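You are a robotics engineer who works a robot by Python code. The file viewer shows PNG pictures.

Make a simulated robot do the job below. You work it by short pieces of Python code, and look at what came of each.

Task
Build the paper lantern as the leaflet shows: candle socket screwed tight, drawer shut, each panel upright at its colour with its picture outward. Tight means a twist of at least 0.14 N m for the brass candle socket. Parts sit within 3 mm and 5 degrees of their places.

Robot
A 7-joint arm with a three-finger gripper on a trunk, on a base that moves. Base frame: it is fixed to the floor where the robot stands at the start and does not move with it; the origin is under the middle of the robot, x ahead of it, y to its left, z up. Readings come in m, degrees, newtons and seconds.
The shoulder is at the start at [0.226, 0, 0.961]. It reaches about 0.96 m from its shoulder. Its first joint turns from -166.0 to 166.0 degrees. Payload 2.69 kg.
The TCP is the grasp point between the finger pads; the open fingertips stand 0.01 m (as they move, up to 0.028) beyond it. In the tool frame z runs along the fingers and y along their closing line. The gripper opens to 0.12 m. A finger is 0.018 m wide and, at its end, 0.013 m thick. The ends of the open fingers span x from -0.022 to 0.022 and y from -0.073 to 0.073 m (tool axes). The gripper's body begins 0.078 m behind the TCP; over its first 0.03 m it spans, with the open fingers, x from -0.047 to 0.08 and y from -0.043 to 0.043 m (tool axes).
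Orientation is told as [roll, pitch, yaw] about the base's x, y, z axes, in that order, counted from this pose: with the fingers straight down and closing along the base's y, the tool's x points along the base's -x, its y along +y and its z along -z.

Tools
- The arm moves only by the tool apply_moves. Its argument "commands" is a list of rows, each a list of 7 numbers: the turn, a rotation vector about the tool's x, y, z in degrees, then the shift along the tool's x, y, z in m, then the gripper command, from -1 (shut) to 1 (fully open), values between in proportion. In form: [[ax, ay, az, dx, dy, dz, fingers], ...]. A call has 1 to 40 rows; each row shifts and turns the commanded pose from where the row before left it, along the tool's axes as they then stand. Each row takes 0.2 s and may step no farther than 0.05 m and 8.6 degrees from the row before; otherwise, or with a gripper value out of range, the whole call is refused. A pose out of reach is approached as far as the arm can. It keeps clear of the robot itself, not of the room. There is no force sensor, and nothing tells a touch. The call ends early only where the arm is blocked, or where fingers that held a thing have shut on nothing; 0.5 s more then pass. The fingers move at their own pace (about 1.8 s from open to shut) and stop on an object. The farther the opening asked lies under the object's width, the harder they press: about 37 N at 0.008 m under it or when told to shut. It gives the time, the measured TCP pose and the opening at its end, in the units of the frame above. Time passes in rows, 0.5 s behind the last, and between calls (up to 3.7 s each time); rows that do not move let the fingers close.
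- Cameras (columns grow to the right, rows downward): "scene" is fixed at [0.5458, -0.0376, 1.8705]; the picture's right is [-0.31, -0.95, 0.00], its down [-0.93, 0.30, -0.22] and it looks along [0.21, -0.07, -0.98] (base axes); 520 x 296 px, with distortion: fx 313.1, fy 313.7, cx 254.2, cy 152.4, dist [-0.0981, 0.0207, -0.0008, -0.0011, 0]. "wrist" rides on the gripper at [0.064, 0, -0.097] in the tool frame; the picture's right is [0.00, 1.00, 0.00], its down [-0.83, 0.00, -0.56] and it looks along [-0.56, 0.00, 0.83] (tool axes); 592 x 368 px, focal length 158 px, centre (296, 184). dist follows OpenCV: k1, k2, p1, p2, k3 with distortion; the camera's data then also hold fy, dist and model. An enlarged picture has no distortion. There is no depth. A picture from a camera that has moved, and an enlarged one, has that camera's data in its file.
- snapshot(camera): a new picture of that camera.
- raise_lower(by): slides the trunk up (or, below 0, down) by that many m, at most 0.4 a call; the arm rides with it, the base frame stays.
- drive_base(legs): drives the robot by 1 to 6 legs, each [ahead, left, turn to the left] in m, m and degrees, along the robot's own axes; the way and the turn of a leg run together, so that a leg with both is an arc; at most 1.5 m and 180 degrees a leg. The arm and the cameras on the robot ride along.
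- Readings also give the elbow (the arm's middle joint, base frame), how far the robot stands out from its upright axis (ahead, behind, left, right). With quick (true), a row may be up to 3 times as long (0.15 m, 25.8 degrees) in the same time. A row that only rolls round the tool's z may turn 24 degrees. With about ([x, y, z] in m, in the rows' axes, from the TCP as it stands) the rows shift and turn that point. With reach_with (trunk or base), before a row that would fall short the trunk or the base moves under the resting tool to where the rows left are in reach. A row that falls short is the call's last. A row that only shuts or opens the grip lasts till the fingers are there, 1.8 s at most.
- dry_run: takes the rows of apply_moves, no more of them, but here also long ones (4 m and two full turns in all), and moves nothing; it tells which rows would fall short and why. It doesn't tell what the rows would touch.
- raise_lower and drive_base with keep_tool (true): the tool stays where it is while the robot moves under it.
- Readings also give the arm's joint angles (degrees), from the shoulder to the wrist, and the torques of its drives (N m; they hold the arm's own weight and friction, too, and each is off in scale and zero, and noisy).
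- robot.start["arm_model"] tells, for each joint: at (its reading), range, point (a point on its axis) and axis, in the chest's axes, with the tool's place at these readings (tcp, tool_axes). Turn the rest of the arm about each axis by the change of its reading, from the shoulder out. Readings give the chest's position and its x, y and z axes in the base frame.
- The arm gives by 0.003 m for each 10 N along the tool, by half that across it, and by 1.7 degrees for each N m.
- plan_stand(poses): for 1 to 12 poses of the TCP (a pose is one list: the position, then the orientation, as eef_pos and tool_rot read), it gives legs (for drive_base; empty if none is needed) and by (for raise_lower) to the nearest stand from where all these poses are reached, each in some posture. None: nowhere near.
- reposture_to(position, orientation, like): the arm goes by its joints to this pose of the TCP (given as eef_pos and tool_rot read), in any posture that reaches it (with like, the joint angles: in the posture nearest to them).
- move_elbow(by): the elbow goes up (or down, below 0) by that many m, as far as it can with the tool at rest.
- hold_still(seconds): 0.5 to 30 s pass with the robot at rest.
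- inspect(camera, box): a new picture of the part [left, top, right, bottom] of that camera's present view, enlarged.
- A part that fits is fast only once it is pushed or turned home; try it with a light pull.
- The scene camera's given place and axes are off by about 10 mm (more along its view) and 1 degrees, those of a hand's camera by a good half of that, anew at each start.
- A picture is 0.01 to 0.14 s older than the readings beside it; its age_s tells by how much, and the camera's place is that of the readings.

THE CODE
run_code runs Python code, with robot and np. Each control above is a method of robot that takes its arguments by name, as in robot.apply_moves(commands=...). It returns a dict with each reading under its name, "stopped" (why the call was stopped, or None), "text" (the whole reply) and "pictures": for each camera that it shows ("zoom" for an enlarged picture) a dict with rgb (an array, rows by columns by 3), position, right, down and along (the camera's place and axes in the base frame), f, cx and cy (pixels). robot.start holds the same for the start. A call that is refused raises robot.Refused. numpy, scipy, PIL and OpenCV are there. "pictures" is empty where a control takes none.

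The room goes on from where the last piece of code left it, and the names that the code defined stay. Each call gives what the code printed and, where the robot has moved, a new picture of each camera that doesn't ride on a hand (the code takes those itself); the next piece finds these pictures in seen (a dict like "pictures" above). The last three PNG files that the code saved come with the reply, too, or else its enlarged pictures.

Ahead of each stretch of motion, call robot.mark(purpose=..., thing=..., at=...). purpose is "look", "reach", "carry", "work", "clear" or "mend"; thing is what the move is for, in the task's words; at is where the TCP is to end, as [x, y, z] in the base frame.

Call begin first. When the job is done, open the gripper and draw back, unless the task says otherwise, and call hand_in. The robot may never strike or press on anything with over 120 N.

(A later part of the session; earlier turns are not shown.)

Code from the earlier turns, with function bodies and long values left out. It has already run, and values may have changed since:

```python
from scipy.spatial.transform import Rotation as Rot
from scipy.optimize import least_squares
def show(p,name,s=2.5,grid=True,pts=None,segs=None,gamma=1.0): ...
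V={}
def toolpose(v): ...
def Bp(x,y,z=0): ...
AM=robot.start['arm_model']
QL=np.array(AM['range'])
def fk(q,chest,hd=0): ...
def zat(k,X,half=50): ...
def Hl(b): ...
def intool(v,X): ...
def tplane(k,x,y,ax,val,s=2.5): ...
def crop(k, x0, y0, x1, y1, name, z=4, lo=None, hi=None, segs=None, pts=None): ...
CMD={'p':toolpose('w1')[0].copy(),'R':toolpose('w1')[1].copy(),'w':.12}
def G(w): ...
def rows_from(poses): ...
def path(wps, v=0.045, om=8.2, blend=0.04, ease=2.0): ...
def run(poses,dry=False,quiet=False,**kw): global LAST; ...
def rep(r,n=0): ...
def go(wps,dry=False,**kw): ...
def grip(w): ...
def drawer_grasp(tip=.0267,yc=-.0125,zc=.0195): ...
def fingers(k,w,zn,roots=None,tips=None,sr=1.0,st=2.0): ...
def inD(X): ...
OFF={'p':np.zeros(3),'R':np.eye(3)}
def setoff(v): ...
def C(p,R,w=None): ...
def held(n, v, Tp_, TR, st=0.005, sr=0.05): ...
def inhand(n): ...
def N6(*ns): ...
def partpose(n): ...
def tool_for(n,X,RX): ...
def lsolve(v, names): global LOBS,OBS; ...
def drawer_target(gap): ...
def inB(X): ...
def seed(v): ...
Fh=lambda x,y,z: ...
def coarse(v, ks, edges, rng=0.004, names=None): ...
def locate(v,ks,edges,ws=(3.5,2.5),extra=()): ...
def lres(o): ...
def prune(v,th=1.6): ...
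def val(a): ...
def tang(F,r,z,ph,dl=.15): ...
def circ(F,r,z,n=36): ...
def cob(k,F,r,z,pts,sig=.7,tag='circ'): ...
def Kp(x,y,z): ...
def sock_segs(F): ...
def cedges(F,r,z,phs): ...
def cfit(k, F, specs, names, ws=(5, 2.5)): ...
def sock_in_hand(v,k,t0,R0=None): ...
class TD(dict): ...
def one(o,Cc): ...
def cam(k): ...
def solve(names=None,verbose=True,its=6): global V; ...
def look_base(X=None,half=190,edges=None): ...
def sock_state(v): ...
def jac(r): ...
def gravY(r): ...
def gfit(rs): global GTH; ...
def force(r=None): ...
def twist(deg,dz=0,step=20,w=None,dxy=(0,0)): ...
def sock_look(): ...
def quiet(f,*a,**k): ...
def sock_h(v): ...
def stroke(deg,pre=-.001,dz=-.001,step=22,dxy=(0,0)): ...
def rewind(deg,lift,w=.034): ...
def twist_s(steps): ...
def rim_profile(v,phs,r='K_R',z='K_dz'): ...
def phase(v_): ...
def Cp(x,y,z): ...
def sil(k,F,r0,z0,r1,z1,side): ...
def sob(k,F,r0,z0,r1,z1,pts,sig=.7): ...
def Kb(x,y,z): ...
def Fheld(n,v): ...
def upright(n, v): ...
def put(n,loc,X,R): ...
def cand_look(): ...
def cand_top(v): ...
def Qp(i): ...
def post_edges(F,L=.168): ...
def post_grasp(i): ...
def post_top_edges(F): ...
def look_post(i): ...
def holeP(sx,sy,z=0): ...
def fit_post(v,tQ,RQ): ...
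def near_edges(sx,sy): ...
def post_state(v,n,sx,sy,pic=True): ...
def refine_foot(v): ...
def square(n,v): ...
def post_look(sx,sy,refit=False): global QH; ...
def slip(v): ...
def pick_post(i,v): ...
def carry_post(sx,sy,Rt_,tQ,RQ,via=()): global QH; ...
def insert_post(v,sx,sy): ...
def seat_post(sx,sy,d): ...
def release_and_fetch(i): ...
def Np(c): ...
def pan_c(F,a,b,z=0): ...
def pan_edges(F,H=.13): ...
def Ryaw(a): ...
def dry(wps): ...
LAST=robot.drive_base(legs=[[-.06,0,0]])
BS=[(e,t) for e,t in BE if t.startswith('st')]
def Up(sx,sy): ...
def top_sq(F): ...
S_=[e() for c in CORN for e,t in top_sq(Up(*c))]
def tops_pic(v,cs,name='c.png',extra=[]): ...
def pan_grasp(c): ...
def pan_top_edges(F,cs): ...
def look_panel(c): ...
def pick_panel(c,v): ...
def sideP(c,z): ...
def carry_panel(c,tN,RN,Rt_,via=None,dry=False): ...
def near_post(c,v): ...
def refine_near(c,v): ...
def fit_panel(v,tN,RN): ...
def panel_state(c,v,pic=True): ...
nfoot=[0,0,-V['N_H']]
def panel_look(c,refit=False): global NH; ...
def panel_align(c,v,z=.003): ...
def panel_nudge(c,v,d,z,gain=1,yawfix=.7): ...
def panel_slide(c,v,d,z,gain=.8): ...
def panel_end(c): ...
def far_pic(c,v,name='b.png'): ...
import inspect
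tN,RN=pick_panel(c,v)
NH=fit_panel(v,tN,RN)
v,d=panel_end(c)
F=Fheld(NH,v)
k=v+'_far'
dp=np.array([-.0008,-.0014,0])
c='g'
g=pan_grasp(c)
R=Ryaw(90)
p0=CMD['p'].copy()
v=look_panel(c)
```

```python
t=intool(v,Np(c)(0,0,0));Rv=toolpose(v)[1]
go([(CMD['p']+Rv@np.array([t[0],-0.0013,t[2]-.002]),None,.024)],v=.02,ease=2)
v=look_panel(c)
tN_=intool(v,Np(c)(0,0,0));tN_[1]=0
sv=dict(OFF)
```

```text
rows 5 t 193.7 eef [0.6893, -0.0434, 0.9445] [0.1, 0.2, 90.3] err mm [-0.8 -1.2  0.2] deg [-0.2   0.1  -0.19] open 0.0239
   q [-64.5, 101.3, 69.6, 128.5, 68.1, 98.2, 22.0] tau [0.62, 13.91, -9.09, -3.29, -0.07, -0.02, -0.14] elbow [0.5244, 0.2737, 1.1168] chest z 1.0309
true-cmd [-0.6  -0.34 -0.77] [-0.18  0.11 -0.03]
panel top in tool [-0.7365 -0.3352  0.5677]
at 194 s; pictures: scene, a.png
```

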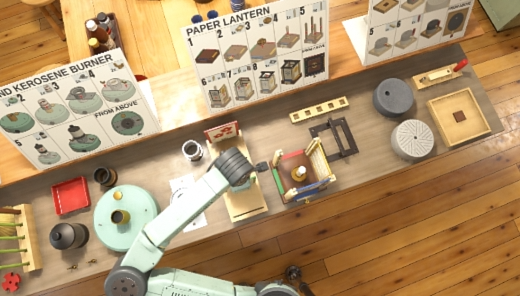

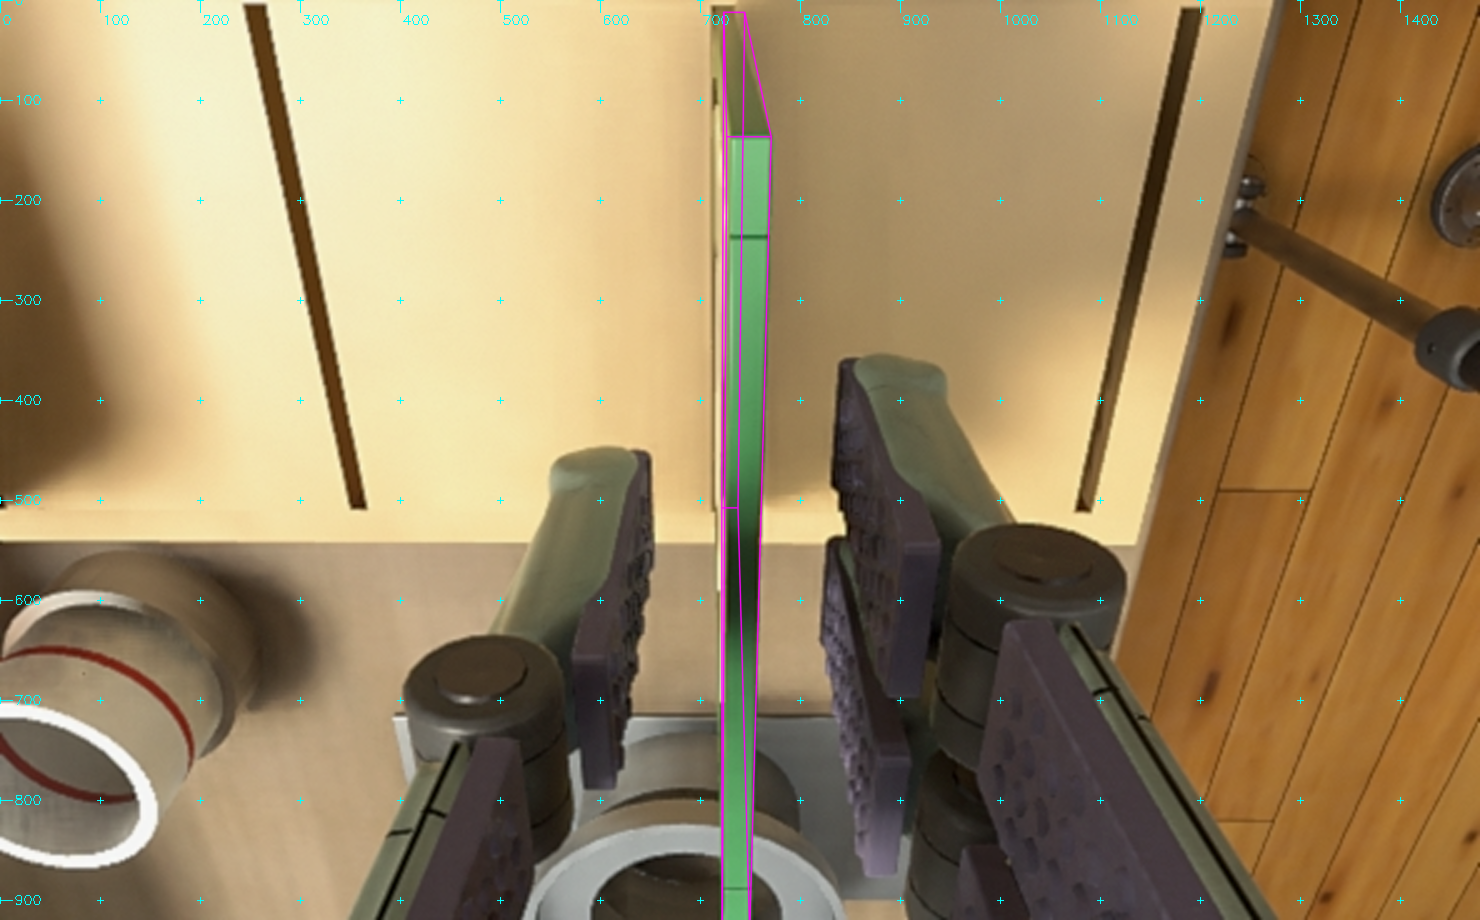

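```python
tN,RN=pick_panel(c,v)
carry_panel(c,tN,RN,Ryaw(0))
v=look_base(Bp(0,0,.05),150,BS); refine_near(c,v); NH=fit_panel(v,tN,RN); d=panel_state(c,v)
show(v+'_base','b.png',s=2,segs=S_+[e() for e,t in BS])
F=Fheld(NH,v);show(v+'_p','c.png',s=2,segs=S_+[e() for e,t in pan_edges(F,'N_H')]);print(inhand(NH))
```

```text
rows 1 t 194.9 eef [0.6898, -0.0437, 0.9443] [0.0, 0.2, 90.4] err mm [-0.3 -1.5 -0. ] deg [-0.2  -0.   -0.09] open 0.0041
   q [-64.5, 101.3, 69.6, 128.4, 68.2, 98.2, 22.0] tau [0.53, 13.58, -9.19, -2.93, -0.18, 0.05, -0.11] elbow [0.5271, 0.2702, 1.1143] chest z 1.0309
rows 20 t 199.3 eef [0.6672, -0.1824, 1.1603] [-0.1, 0.1, 0.7] err mm [-0.7 -0.8 -0.2] deg [-0.1   0.1   0.21] open 0.0041
   q [-36.9, 119.3, 53.4, 101.3, 50.1, 114.5, 96.1] tau [1.32, 13.72, -7.48, -5.19, -0.09, -0.01, -0.17] elbow [0.6041, 0.1301, 1.227] chest z 1.0309
rms 0.7 n 18
edges 9 kept 9
true-cmd [ 0.1  -0.84 -0.48] [0.04 0.1  0.31]
panel edges [1, 1, 1, 1, 1, 1, 1, 1] res [np.float64(0.1), np.float64(0.3), np.float64(1.8), np.float64(1.8), np.float64(0.2), np.float64(0.6), np.float64(0.2), np.float64(0.3)]
NEAR mm [ 0.16 -1.13 15.5 ] FAR mm [ 0.16 -0.9  15.49] tilt [0.01 0.1 ]
(array([-0.0011, -0.0002,  0.0009]), array([[-0.0027,  1.    ,  0.0007],
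       [ 1.    ,  0.0027,  0.0033],
       [ 0.0033,  0.0007, -1.    ]]))
at 199 s; pictures: scene, a.png, b.png, c.png
```

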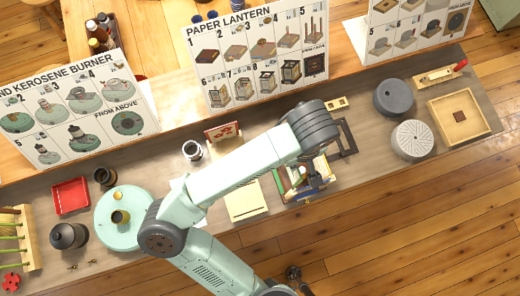

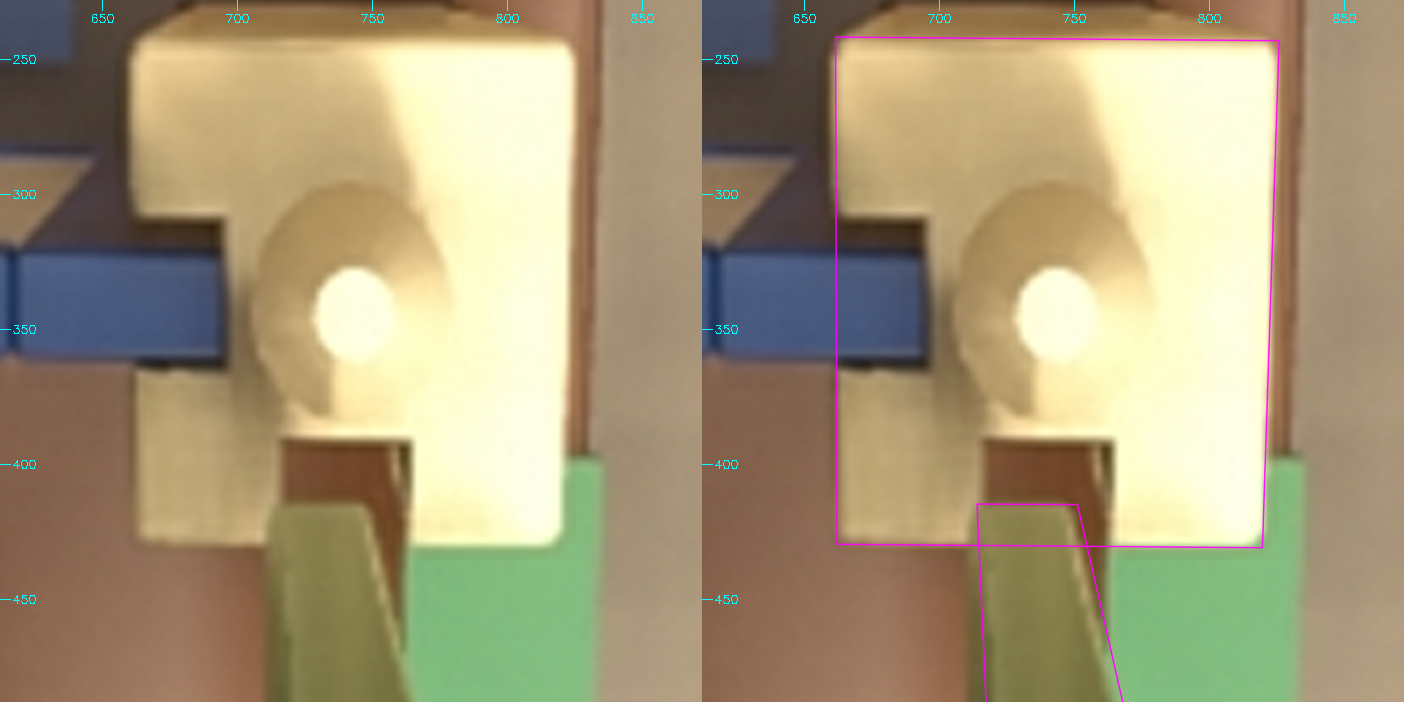

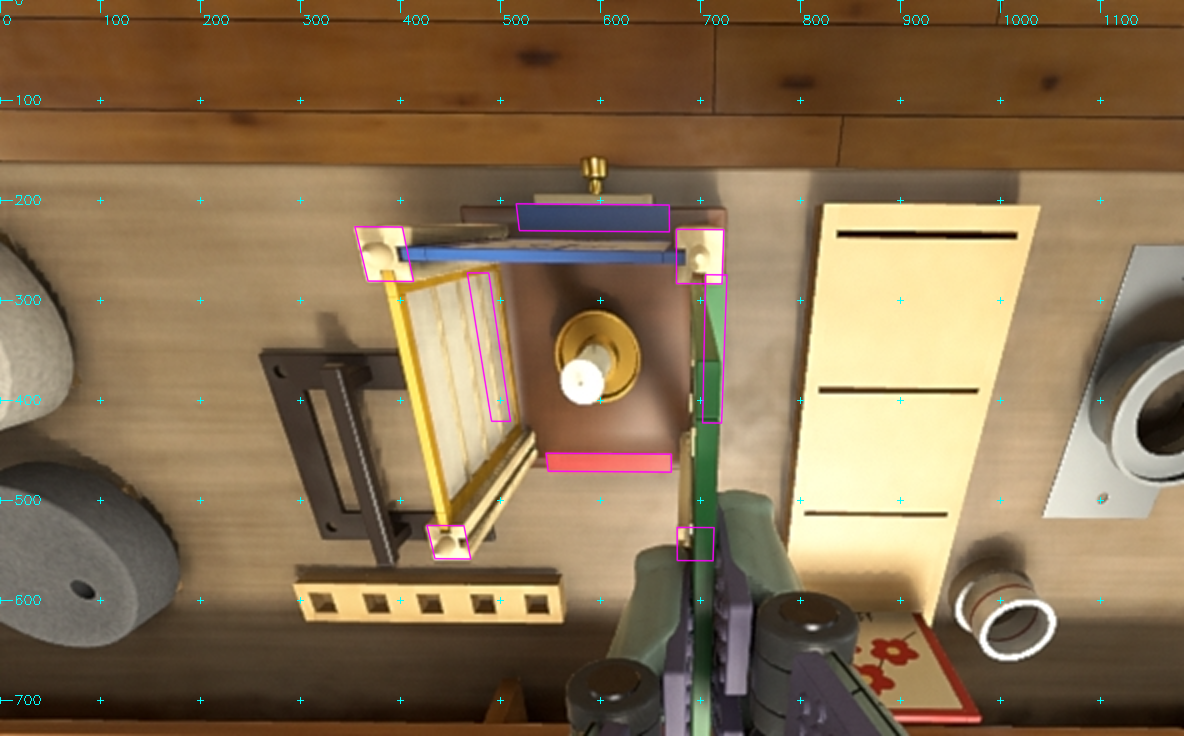

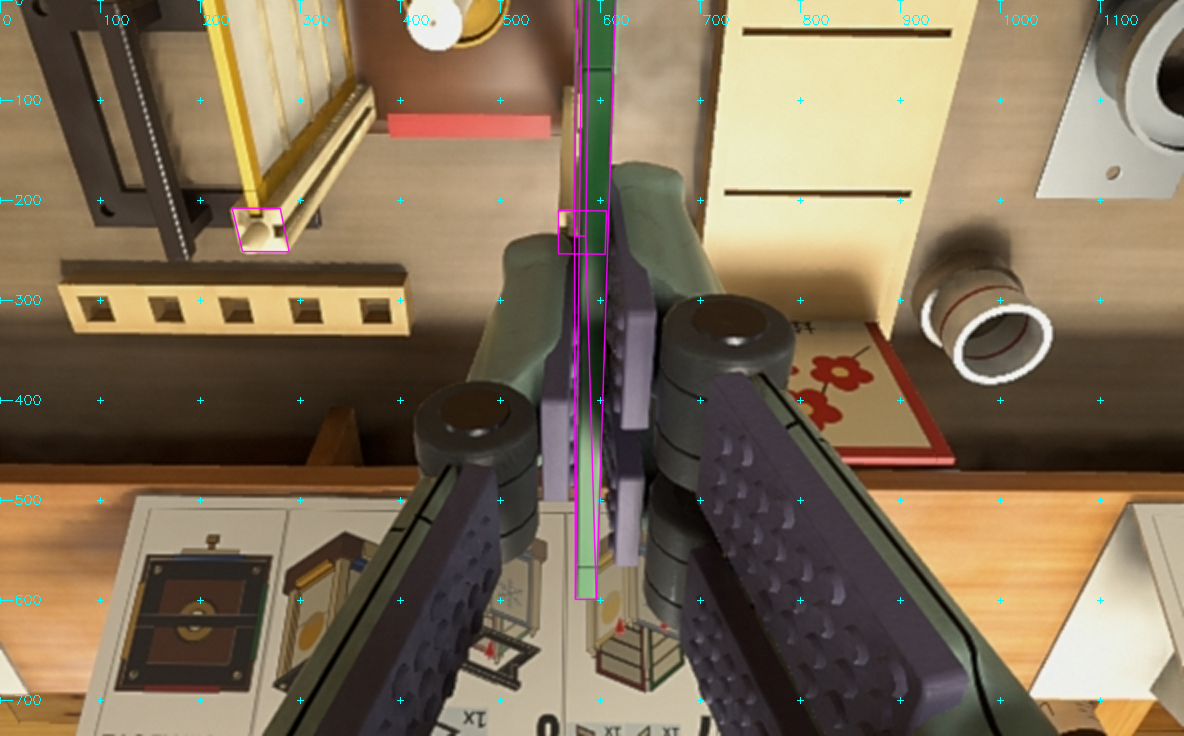

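```python
Ru=square(NH,v);cy=np.array([0,.0003,0])
go([put(NH,nfoot,sideP(c,V['U_z']+.011)+cy,Ru),put(NH,nfoot,sideP(c,V['U_z']+.003)+cy,Ru)],v=.005,ease=1,blend=0)
v,d=panel_look(c)
```

```text
rows 4 t 200.4 eef [0.6689, -0.1802, 1.1486] [0.0, 0.2, 0.2] err mm [1.2 0.4 0.6] deg [-0.1   0.21 -0.17] open 0.0041
   q [-37.3, 118.0, 53.8, 103.2, 50.8, 113.7, 96.2] tau [0.25, 13.16, -8.05, -4.76, -0.01, -0.06, -0.05] elbow [0.6074, 0.1365, 1.2176] chest z 1.0309
NEAR mm [0.7  0.78 3.34] FAR mm [0.7  0.1  3.33] tilt [0.01 0.12]
true-cmd [ 0.55 -0.6   0.19] [-0.03  0.06 -0.09]
force by hand [-0.3  0.3 -0.9] twist 0.058
at 200 s; pictures: scene, a.png
```

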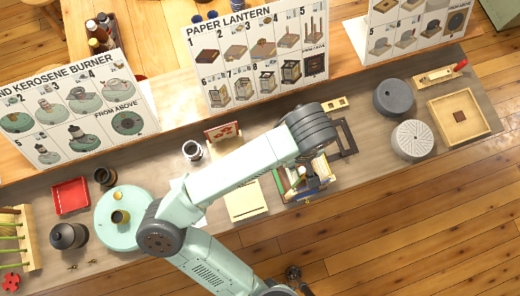

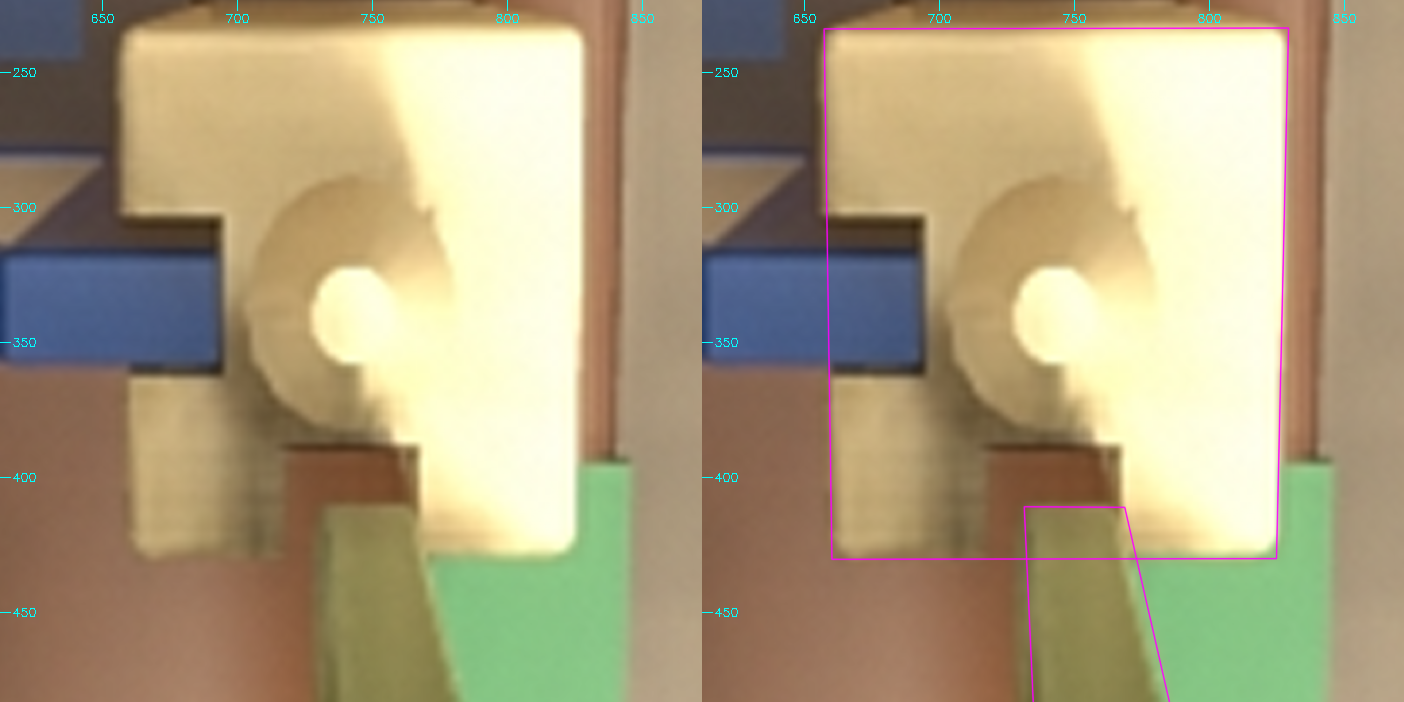

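```python
cy=np.array([0,.0004,0]);panel_nudge(c,v,d-cy,.0012,gain=.8); v,d=panel_look(c)
```

```text
rows 1 t 200.9 eef [0.6667, -0.1812, 1.1457] [0.0, 0.2, 0.8] err mm [-0.4 -0.6 -0.2] deg [-0.11  0.21  0.17] open 0.0041
   q [-37.7, 117.8, 53.8, 103.9, 50.8, 113.3, 95.5] tau [0.43, 13.67, -8.07, -4.65, -0.14, -0.01, -0.18] elbow [0.6081, 0.1364, 1.2195] chest z 1.0309
NEAR mm [-0.62  0.81  0.72] FAR mm [-0.62  1.11  0.74] tilt [-0.01  0.09]
true-cmd [-0.26 -0.13 -0.29] [-0.01  0.04  0.18]
force by hand [-1.   0.3 -0.6] twist -0.072
at 201 s; pictures: scene, a.png
```

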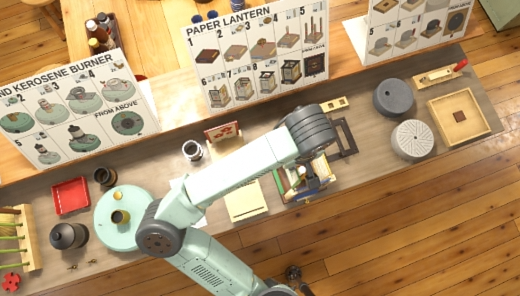

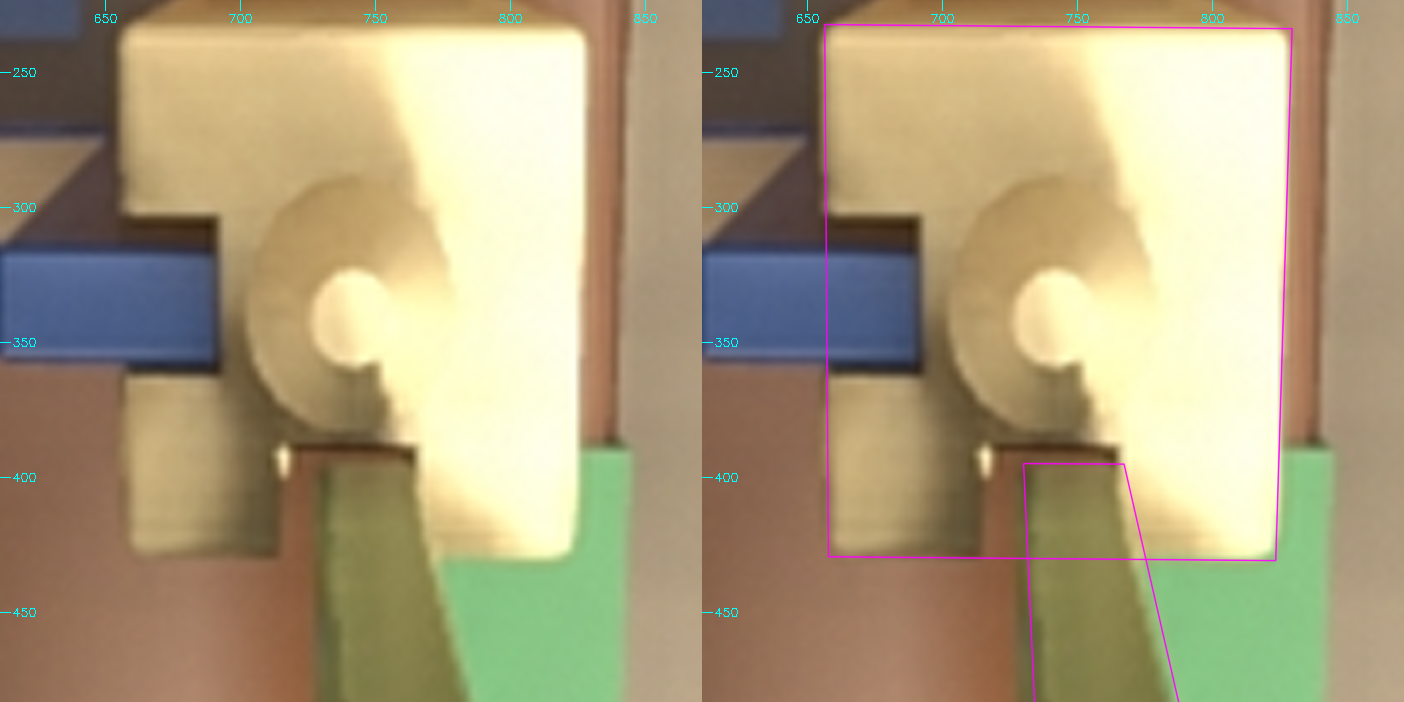

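```python
robot.mark(purpose='work',thing='green panel',at=[0.668,-0.182,0.986])
p0=CMD['p']+[.0002,-.0006,0]
run([(p0+[0,0,z],CMD['R'],0) for z in(0,-.0006,-.002,-.004,-.006)]); v,d=panel_look(c)
```

```text
rows 5 t 202.2 eef [0.6662, -0.1809, 1.1412] [0.0, 0.2, 0.8] err mm [-1.1  0.3  1.3] deg [-0.11  0.21  0.17] open 0.0041
   q [-37.6, 117.5, 54.1, 104.6, 51.0, 112.8, 95.2] tau [0.45, 12.96, -7.61, -5.14, -0.07, 0.01, -0.13] elbow [0.6055, 0.134, 1.215] chest z 1.0309
NEAR mm [-0.84 -0.32 -4.18] FAR mm [-0.84  0.1  -4.15] tilt [-0.02  0.11]
true-cmd [-0.69 -0.57  0.82] [-0.02  0.03  0.24]
force by hand [-0.2  0.2 -1.1] twist -0.022
at 202 s; pictures: scene, a.png
```

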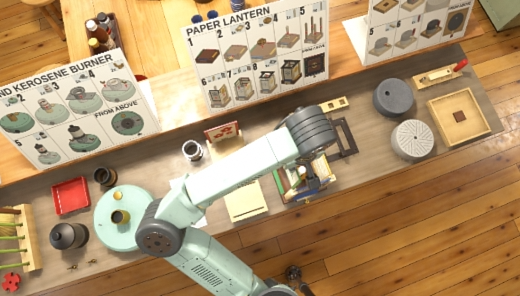

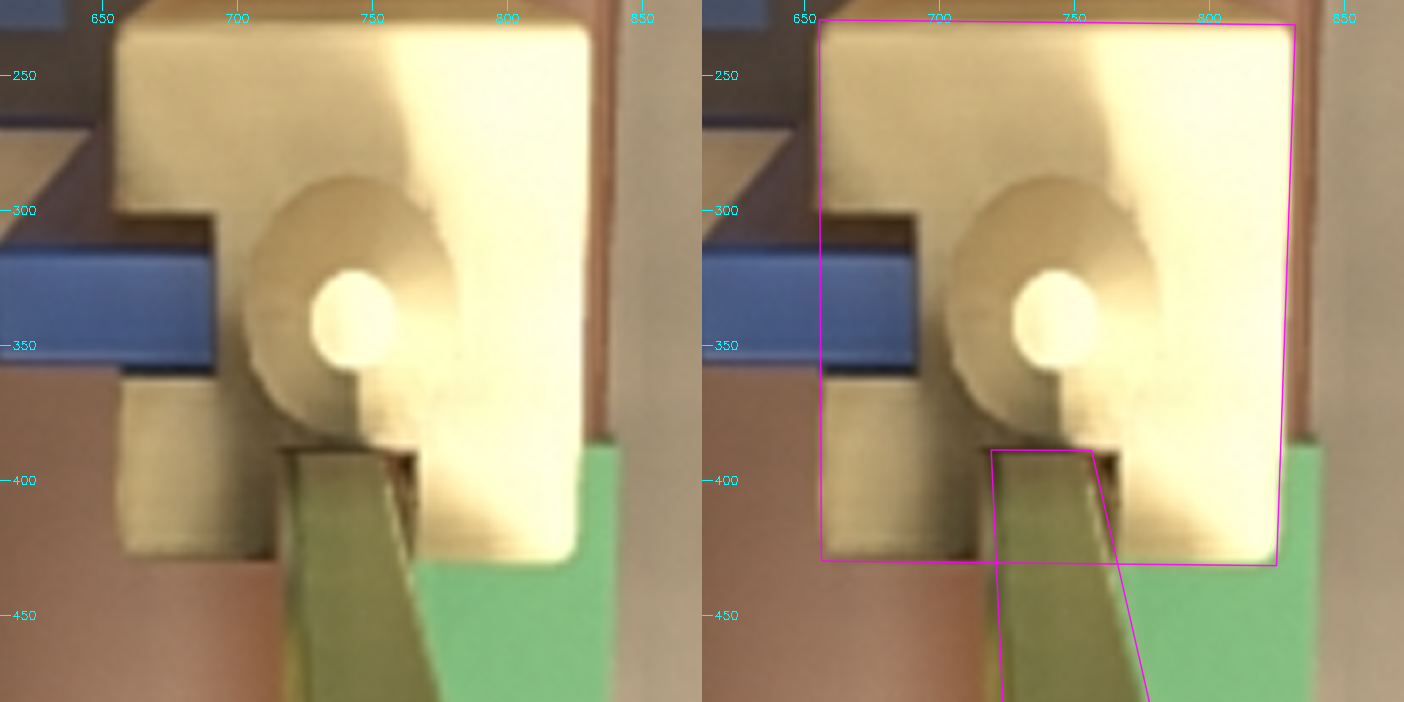

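```python
panel_slide(c,v,d-cy,-.085); v,d=panel_look(c)
F=Fheld(NH,v);k=v+'_p';zat(k,F(0,0.02,0),115);show(k,'b.png',s=2,segs=S_+[e() for e,t in pan_edges(F,'N_H')])
```

```text
rows 7 t 204.3 eef [0.6691, -0.1804, 1.0596] [-0.1, 0.2, 0.1] err mm [1.1 0.4 0.5] deg [-0.2   0.21 -0.37] open 0.0041
   q [-39.6, 111.1, 59.7, 115.3, 56.6, 105.8, 93.7] tau [1.26, 13.33, -8.94, -4.47, -0.01, 0.12, -0.04] elbow [0.6183, 0.157, 1.1782] chest z 1.0308
NEAR mm [  1.33   0.49 -85.91] FAR mm [  1.33  -0.04 -85.84] tilt [-0.04  0.18]
true-cmd [ 0.75 -0.42 -0.05] [-0.09  0.01 -0.11]
force by hand [-0.7 -0.3 -0. ] twist 0.068
at 204 s; pictures: scene, a.png, b.png
```

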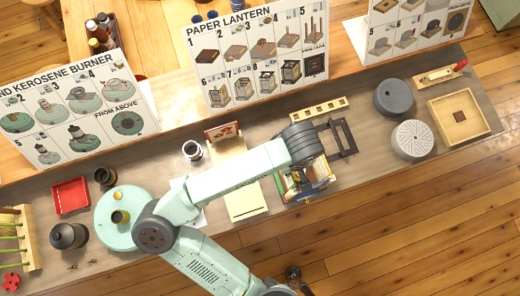

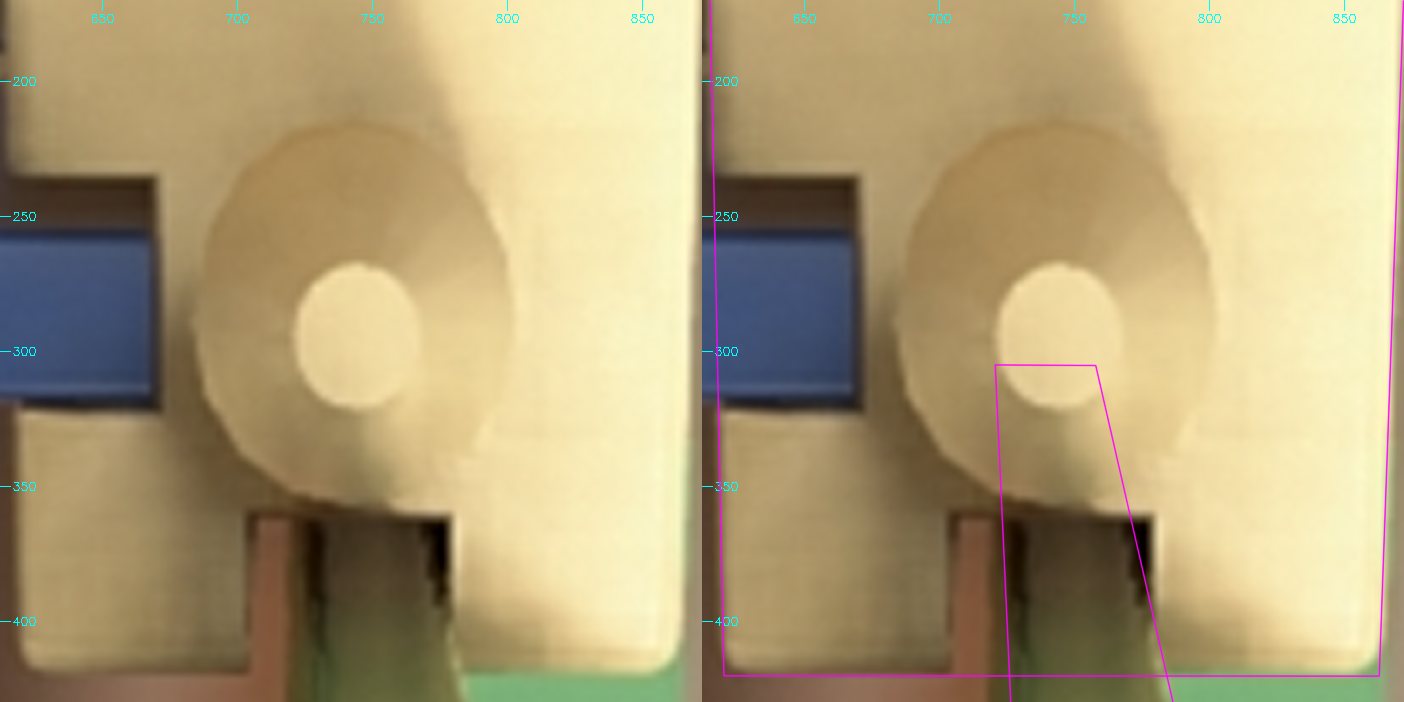

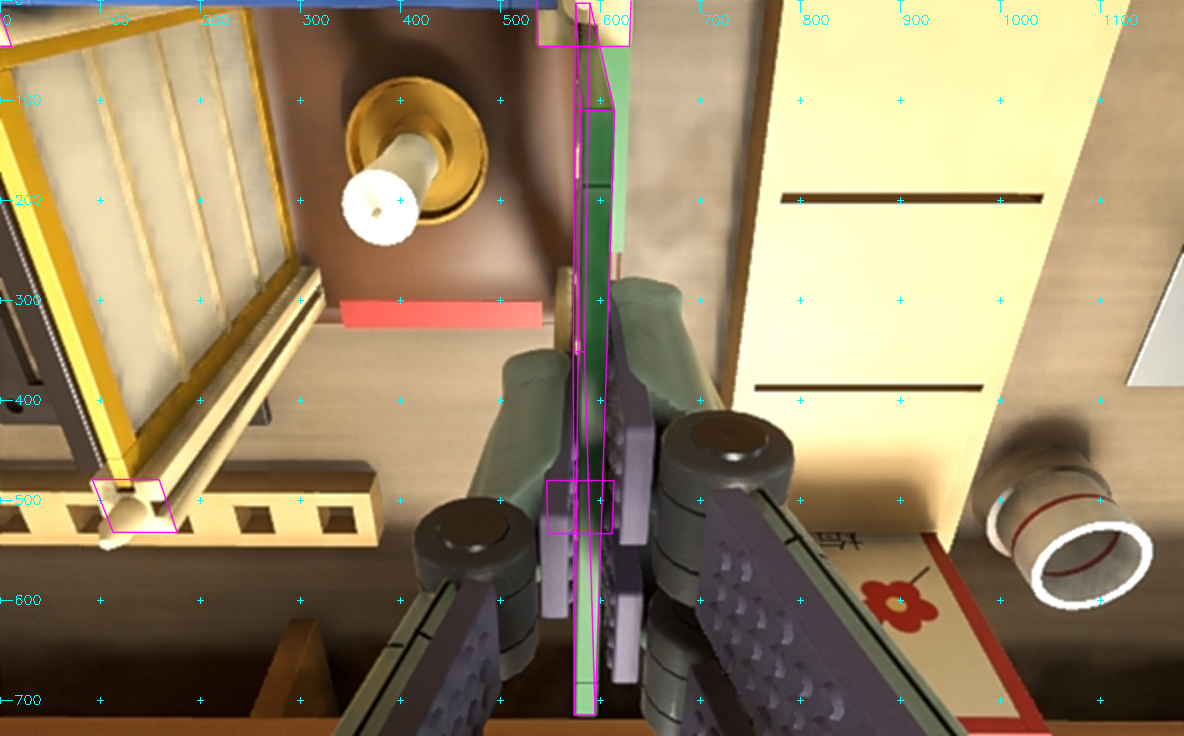

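```python
panel_slide(c,v,d-cy*.5,-.1612,gain=.8); v,d=panel_end(c); far_pic(c,v)
```

```text
rows 7 t 205.9 eef [0.6669, -0.1809, 0.9864] [-0.1, 0.2, 0.7] err mm [ 0.  -0.1  2.7] deg [-0.21  0.21  0.03] open 0.0041
   q [-40.8, 105.7, 66.3, 123.2, 63.4, 100.1, 91.3] tau [0.83, 13.74, -7.58, -3.19, 0.06, 0.06, -0.17] elbow [0.6235, 0.1701, 1.1425] chest z 1.031
NEAR mm [  -0.19    0.8  -158.41] FAR mm [  -0.19    1.1  -158.57] tilt [0.08 0.23]
true-cmd [0.62 0.46 2.66] [-0.15  0.13  0.14]
force by hand [-0.1  0.1 -4. ] twist -0.062
at 206 s; pictures: scene, a.png, b.png
```

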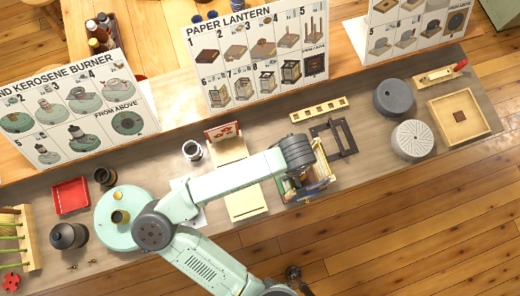

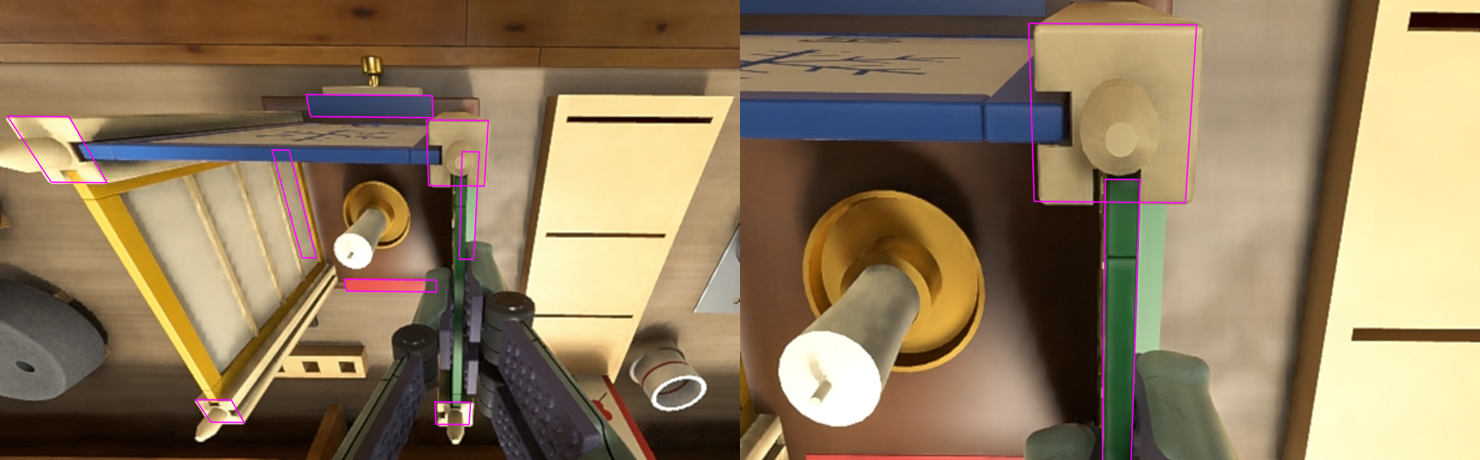

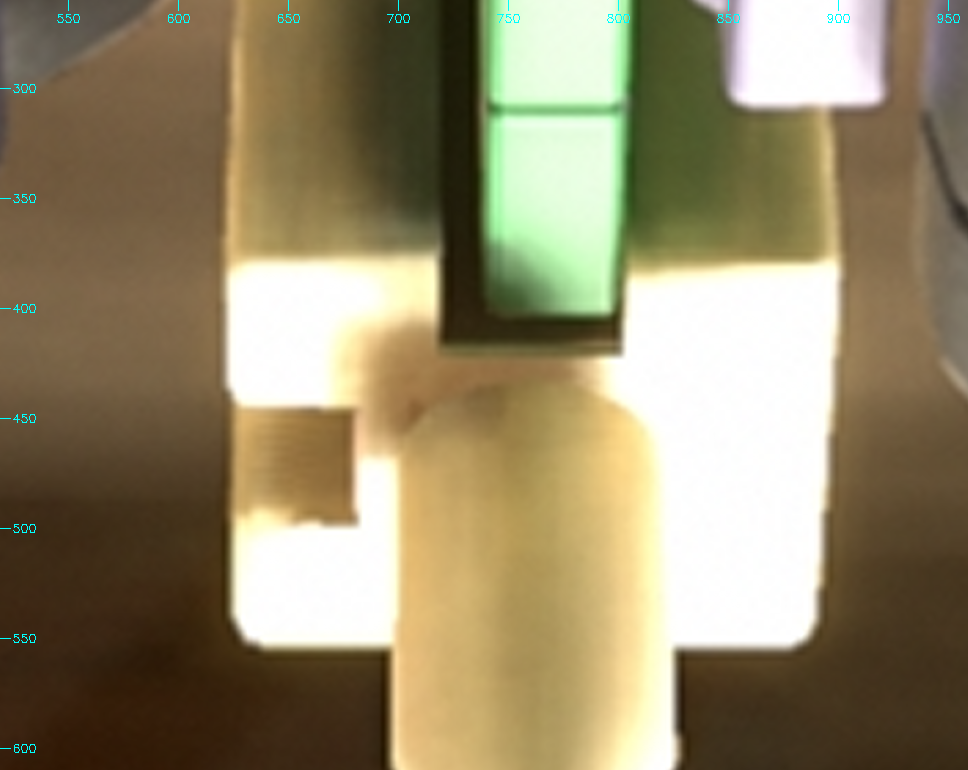

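```python
print([k for k in LAST.keys()]); print(QL)
gr=pan_grasp('r');pr=sideP('r',V['U_z']+.015+V['N_H'])+[0,0,.002]
fc=np.array([.752,-.418,.845]);top=Bp(0,0,.16)
p0=CMD['p']
up=lambda p,z:np.array([p[0],p[1],z])
print('C');dry([(up(p0,1.068),Ryaw(0)),(gr+[0,0,.12],Ryaw(90)),(gr,Ryaw(90)),(up(gr,1.172),Ryaw(90)),([.80,-.14,1.172],Ryaw(180)),(up(pr,1.172),Ryaw(270)),(up(pr,.986),Ryaw(270))])
print('A');dry([(up(p0,1.068),Ryaw(0)),([.75,-.11,1.068],Ryaw(160)),(gr+[0,0,.12],Ryaw(270)),(gr,Ryaw(270)),(up(gr,1.172),Ryaw(270)),([.80,-.14,1.172],Ryaw(180)),(up(pr,1.172),Ryaw(90)),(up(pr,.986),Ryaw(90))])
```

```text
['stopped', 'text', 't', 'eef_pos', 'tool_rot', 'opening', 'joint angles', 'joint torques', 'elbow', "joints allow a turn about the tool's z of", 'trunk travel left (down, up)', 'robot x, y, heading', 'stands out', 'chest position', 'chest axes', 'pictures']
[[-164.  164.]
 [ -66.  124.]
 [-147.  147.]
 [   2.  147.]
 [-164.  164.]
 [-115.  115.]
 [-172.  172.]]
C
every row is in reach
A
every row is in reach
at 206 s; pictures: scene
```

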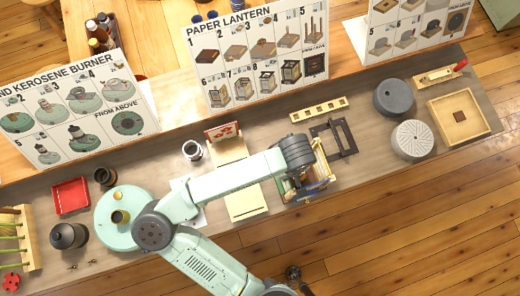

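```python
ch=np.array(LAST['chest position']);hd=LAST['robot x, y, heading'][2];q0=np.array(LAST['joint angles'])
def ikz(p,R,ez,q0):
    def f(q):
        a,b,pts,_=fk(q,ch,hd)
        return np.concatenate([(a-p)*1000,Rot.from_matrix(b@R.T).as_rotvec()*300,[(pts[3][2]-ez)*100]])
    s=least_squares(f,q0);return s.x,fk(s.x,ch,hd)[2][3]
print(fk(q0,ch,hd)[2][3],LAST['elbow'])
for z in(1.172,1.148,.986):
  for ez in(1.05,1.1,1.15,1.2,1.24):
    q=q0.copy();q[6]=-170
    q,e=ikz(up(pr,z),Ryaw(270),ez,q);print(z,ez,q.round(0),e.round(3))
for ez in(1.1,1.15,1.2):
    q,e=ikz(up(gr,1.172),Ryaw(90),ez,q0);print('rack top',ez,q.round(0),e.round(3))
    q,e=ikz(up(gr,1.08),Ryaw(90),ez,q0);print('rack 1.08',ez,q.round(0),e.round(3))
```

```text
[0.6238 0.1691 1.1421] [0.6235, 0.1701, 1.1425]
1.172 1.05 [  29.   88.   -0.   85.  180.  173. -119.] [ 0.66  -0.204  1.054]
1.172 1.1 [   1.   96.   32.   85.   86.  148. -182.] [ 0.698 -0.054  1.1  ]
1.172 1.15 [ -11.  105.   46.   85.   74.  134. -178.] [0.683 0.008 1.15 ]
1.172 1.2 [ -19.  115.   56.   85.   64.  123. -172.] [0.654 0.045 1.2  ]
1.172 1.24 [ -24.  123.   64.   85.   56.  115. -167.] [0.624 0.061 1.24 ]
1.148 1.05 [  10.   88.   21.   89.   99.  159. -181.] [ 0.697 -0.105  1.05 ]
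1.148 1.1 [  -5.   97.   39.   89.   81.  141. -181.] [ 0.698 -0.019  1.1  ]
1.148 1.15 [ -15.  106.   50.   89.   71.  129. -177.] [0.679 0.03  1.15 ]
1.148 1.2 [ -22.  115.   59.   89.   62.  118. -172.] [0.65 0.06 1.2 ]
1.148 1.24 [ -27.  123.   66.   89.   55.  110. -166.] [0.62  0.072 1.24 ]
0.986 1.05 [ -22.   90.   61.  108.   80.  117. -179.] [0.689 0.074 1.05 ]
0.986 1.1 [ -26.   99.   67.  108.   74.  108. -177.] [0.675 0.095 1.1  ]
0.986 1.15 [ -29.  108.   74.  108.   68.   99. -174.] [0.657 0.105 1.15 ]
0.986 1.2 [ -32.  117.   80.  108.   61.   91. -170.] [0.632 0.106 1.2  ]
0.986 1.24 [ -33.  125.   85.  108.   55.   84. -166.] [0.609 0.099 1.24 ]
rack top 1.1 [-10.  96.  17.  63. 139. 153.  64.] [0.695 0.02  1.1  ]
rack 1.08 1.1 [-34.  98.  54.  78.  89. 127.  43.] [0.652 0.145 1.1  ]
rack top 1.15 [-26. 105.  45.  63.  96. 136.  49.] [0.661 0.096 1.15 ]
rack 1.08 1.15 [-40. 107.  66.  78.  77. 116.  44.] [0.625 0.162 1.15 ]
rack top 1.2 [-34. 115.  63.  63.  76. 124.  50.] [0.626 0.119 1.2  ]
rack 1.08 1.2 [-43. 117.  78.  78.  65. 106.  48.] [0.599 0.162 1.2  ]
at 206 s; pictures: none, as the robot has not moved
```

```python
for y in(273,276,279,283):
    print(y);dry([(up(p0,1.068),Ryaw(0)),(gr+[0,0,.12],Ryaw(90)),(gr,Ryaw(90)),(up(gr,1.04),Ryaw(90)),([.80,-.10,1.15],Ryaw(180)),(up(pr,1.167),Ryaw(y)),(up(pr,1.14),Ryaw(y)),(up(pr,1.08),Ryaw(y)),(up(pr,1.03),Ryaw(y)),(up(pr,.984),Ryaw(y))])
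for z in(1.175,1.18,1.19,1.2):
    print(z);dry([(up(p0,1.068),Ryaw(0)),(up(pr,1.1),Ryaw(90)),(up(pr,z),Ryaw(90))])
print([ (j['range']) for j in AM['joints']] if 'joints' in AM else AM.keys());print(LAST["joints allow a turn about the tool's z of"],LAST['trunk travel left (down, up)'])
```

```text
273
every row is in reach
276
every row is in reach
279
would fall short: row 6, 7, 8, 9, 10 (row 6: joint 2, 6, 7 at its end (1 is at the shoulder); short by 0.004 m and 2.0 degrees; another posture of the arm reaches the last pose; with reach_with the robot looks for a place from which the rows are in reach)
283
would fall short: row 6, 7, 8, 9, 10 (row 6: joint 2, 6, 7 at its end (1 is at the shoulder); short by 0.009 m and 5.0 degrees; another posture of the arm reaches the last pose; with reach_with the robot looks for a place from which the rows are in reach)
1.175
every row is in reach
1.18
every row is in reach
1.19
would fall short: row 3 (row 3: joint 2, 6 at its end (1 is at the shoulder); short by 0.011 m and 0.0 degrees; no clear posture reaches the last pose from here; it does with the base 0.1 m ahead and 0.0 to the left; it does with the tool turned by [0.0, -15.0, 0.0] degrees about the base axes; with reach_with the robot looks for a place from which the rows are in reach)
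1.2
would fall short: row 3 (row 3: joint 2, 6 at its end (1 is at the shoulder); short by 0.021 m and 0.0 degrees; no clear posture reaches the last pose from here; it does with the base 0.141 m ahead and -0.141 to the left; it does with the tool turned by [0.0, -15.0, 0.0] degrees about the base axes; with reach_with the robot looks for a place from which the rows are in reach)
dict_keys(['at', 'range', 'point', 'axis', 'slides', 'tcp', 'tool_axes'])
[80.0, -270.0] [-0.608, 0.005]
at 206 s; pictures: scene
```

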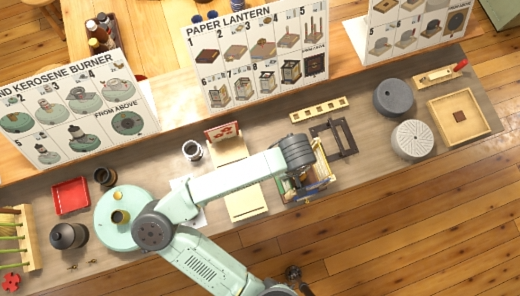

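```python
robot.mark(purpose='clear',thing='green panel',at=[0.668,-0.182,1.068])
dp=np.array([0,-.0006,.0015])
run([(CMD['p']+dp,CMD['R'],0),(CMD['p']+dp,CMD['R'],.026)])
OFF['p']=np.array([.0005,-.0005,-.001]);OFF['R']=np.eye(3)
c='r';g=pan_grasp(c)+[-.003,0,0];R=Ryaw(90)
robot.mark(purpose='reach',thing='red panel',at=g.tolist())
p0=CMD['p'].copy()
go([(np.array([p0[0],p0[1],1.068]),None,.026),C(g+[0,0,.115],R,.026),C(g+[0,0,.05],R,.026)],blend=[.02,.03],v=.04,ease=3)
v=look_panel(c)
```

```text
rows 2 t 206.7 eef [0.667, -0.1809, 0.9862] [0.0, 0.2, 0.7] err mm [0.1 0.5 1. ] deg [-0.11  0.21  0.03] open 0.0263
   q [-40.8, 105.7, 66.2, 123.2, 63.4, 100.1, 91.3] tau [0.82, 14.68, -8.86, -3.81, -0.03, 0.06, -0.08] elbow [0.6235, 0.1701, 1.1425] chest z 1.0308
rows 18 t 210.7 eef [0.8727, -0.0403, 0.9965] [0.0, -0.1, 90.3] err mm [ 0.8 -0.4  0.5] deg [ 0.1   0.   -0.19] open 0.0263
   q [-46.5, 113.8, 84.1, 88.1, 66.3, 96.2, 45.6] tau [0.29, 18.82, -10.13, -3.51, -0.09, -0.07, -0.03] elbow [0.5943, 0.1844, 1.1772] chest z 1.0311
true-cmd [ 1.78 -0.35  0.64] [ 0.07  0.01 -0.09]
panel top in tool [ 0.2235 -1.7237 53.6357]
Traceback (most recent call last):
  File "code119", line 9, in <module>
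    v=look_panel(c)
  File "code89", line 12, in look_panel
    show(k,'a.png',s=2.5,segs=[e() for e,t in pan_edges(Np(c))],gamma=.9);return v
    ~~~~^^^^^^^^^^^^^^^^^^^^^^^^^^^^^^^^^^^^^^^^^^^^^^^^^^^^^^^^^^^^^^^^^
  File "code7", line 6, in show
    a=up(p['rgb'],s).copy()
      ~~^^^^^^^^^^^^
  File "code116", line 5, in <lambda>
    up=lambda p,z:np.array([p[0],p[1],z])
                  ~~~~~~~~^^^^^^^^^^^^^^^
ValueError: setting an array element with a sequence. The requested array has an inhomogeneous shape after 1 dimensions. The detected shape was (3,) + inhomogeneous part.
at 211 s; pictures: scene, 675_zoom.png
```

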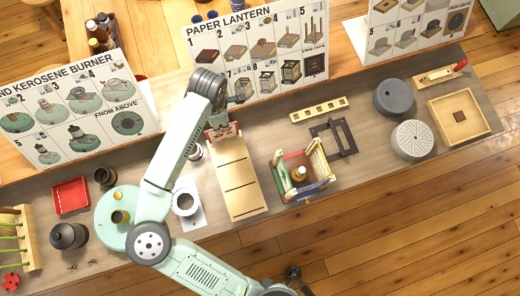

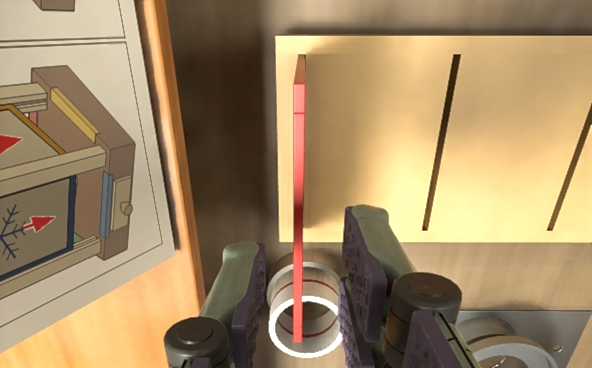

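```python
import linecache,re
names={}
for fn,ent in linecache.cache.items():
    if fn.startswith('code') and len(ent)>2:
        for l in ent[2]:
            m=re.match(r'def (\w+)\(',l)
            if m: names[m.group(1)]=(fn,l)
for n,(fn,l) in names.items():
    f=globals().get(n)
    if not(inspect.isfunction(f) and f.__name__==n): print(n,fn,l)
exec(names['up'][1])
v=look_panel(c)
```

```text
up code2 def up(a,s): return cv2.resize(a,None,fx=s,fy=s,interpolation=cv2.INTER_CUBIC)

true-cmd [ 1.78 -0.37  0.64] [ 0.07  0.01 -0.09]
panel top in tool [ 0.2072 -1.7283 53.6362]
at 211 s; pictures: a.png
```

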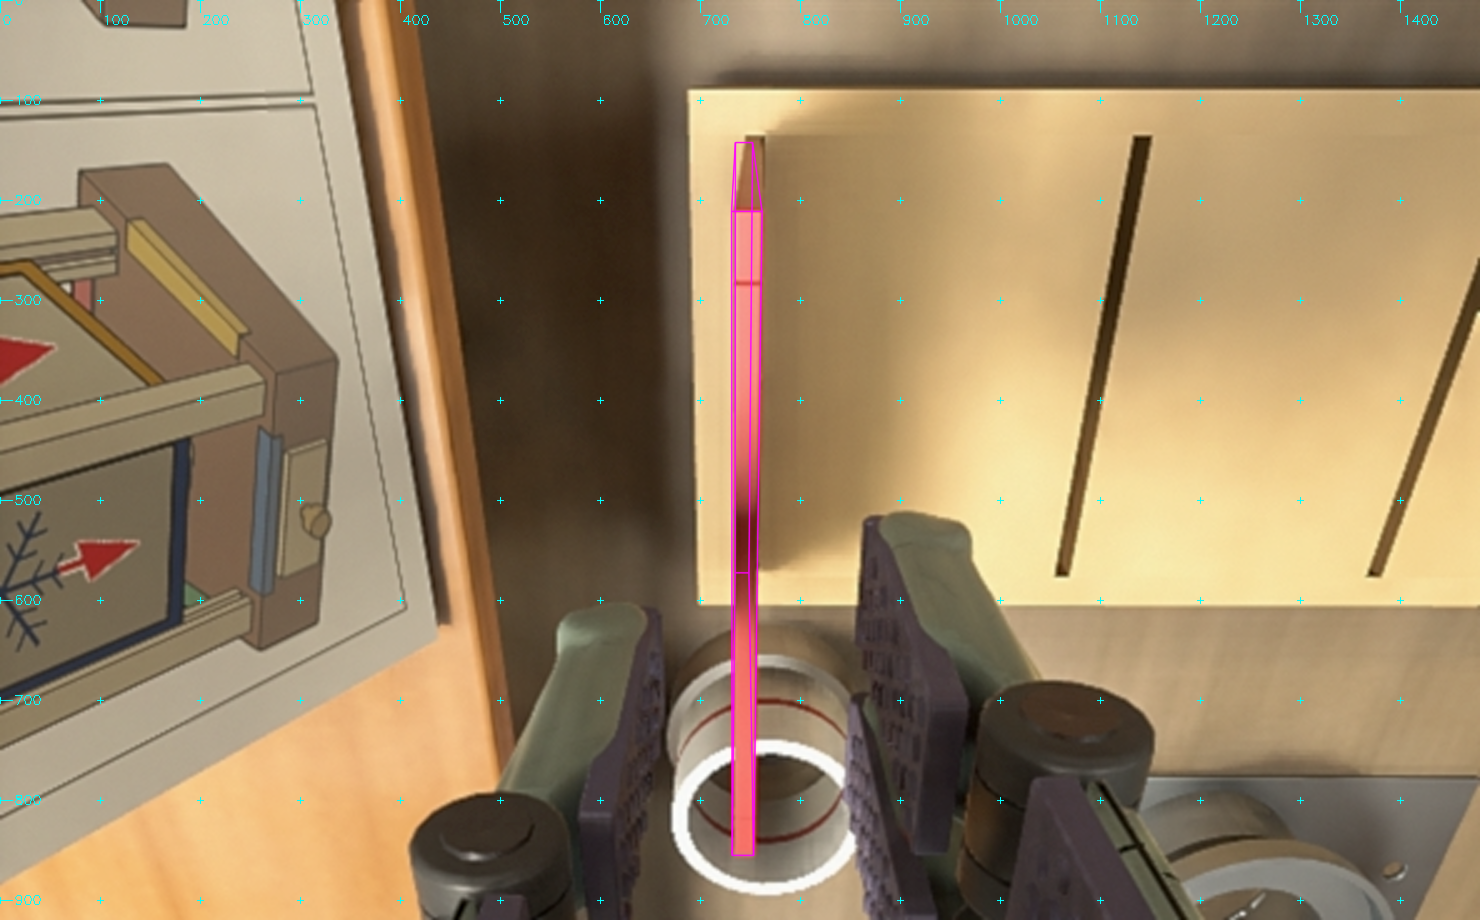

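```python
t=intool(v,Np(c)(0,0,0));Rv=toolpose(v)[1]
go([(CMD['p']+Rv@np.array([t[0],0.0004,t[2]-.002]),None,.026)],v=.02,ease=2)
v=look_panel(c)
```

```text
rows 5 t 212.1 eef [0.8721, -0.0395, 0.9434] [-0.1, -0.1, 90.3] err mm [ 0.6  0.5 -0.9] deg [ 0.1  -0.1  -0.19] open 0.0263
   q [-47.5, 110.2, 87.2, 92.8, 69.7, 91.7, 43.7] tau [0.47, 18.94, -10.12, -3.12, -0.07, 0.05, -0.13] elbow [0.5976, 0.1951, 1.1578] chest z 1.0311
true-cmd [ 0.41 -0.13 -0.95] [ 0.11 -0.05 -0.14]
panel top in tool [ 0.2477 -3.4922  0.4176]
at 212 s; pictures: scene, a.png
```

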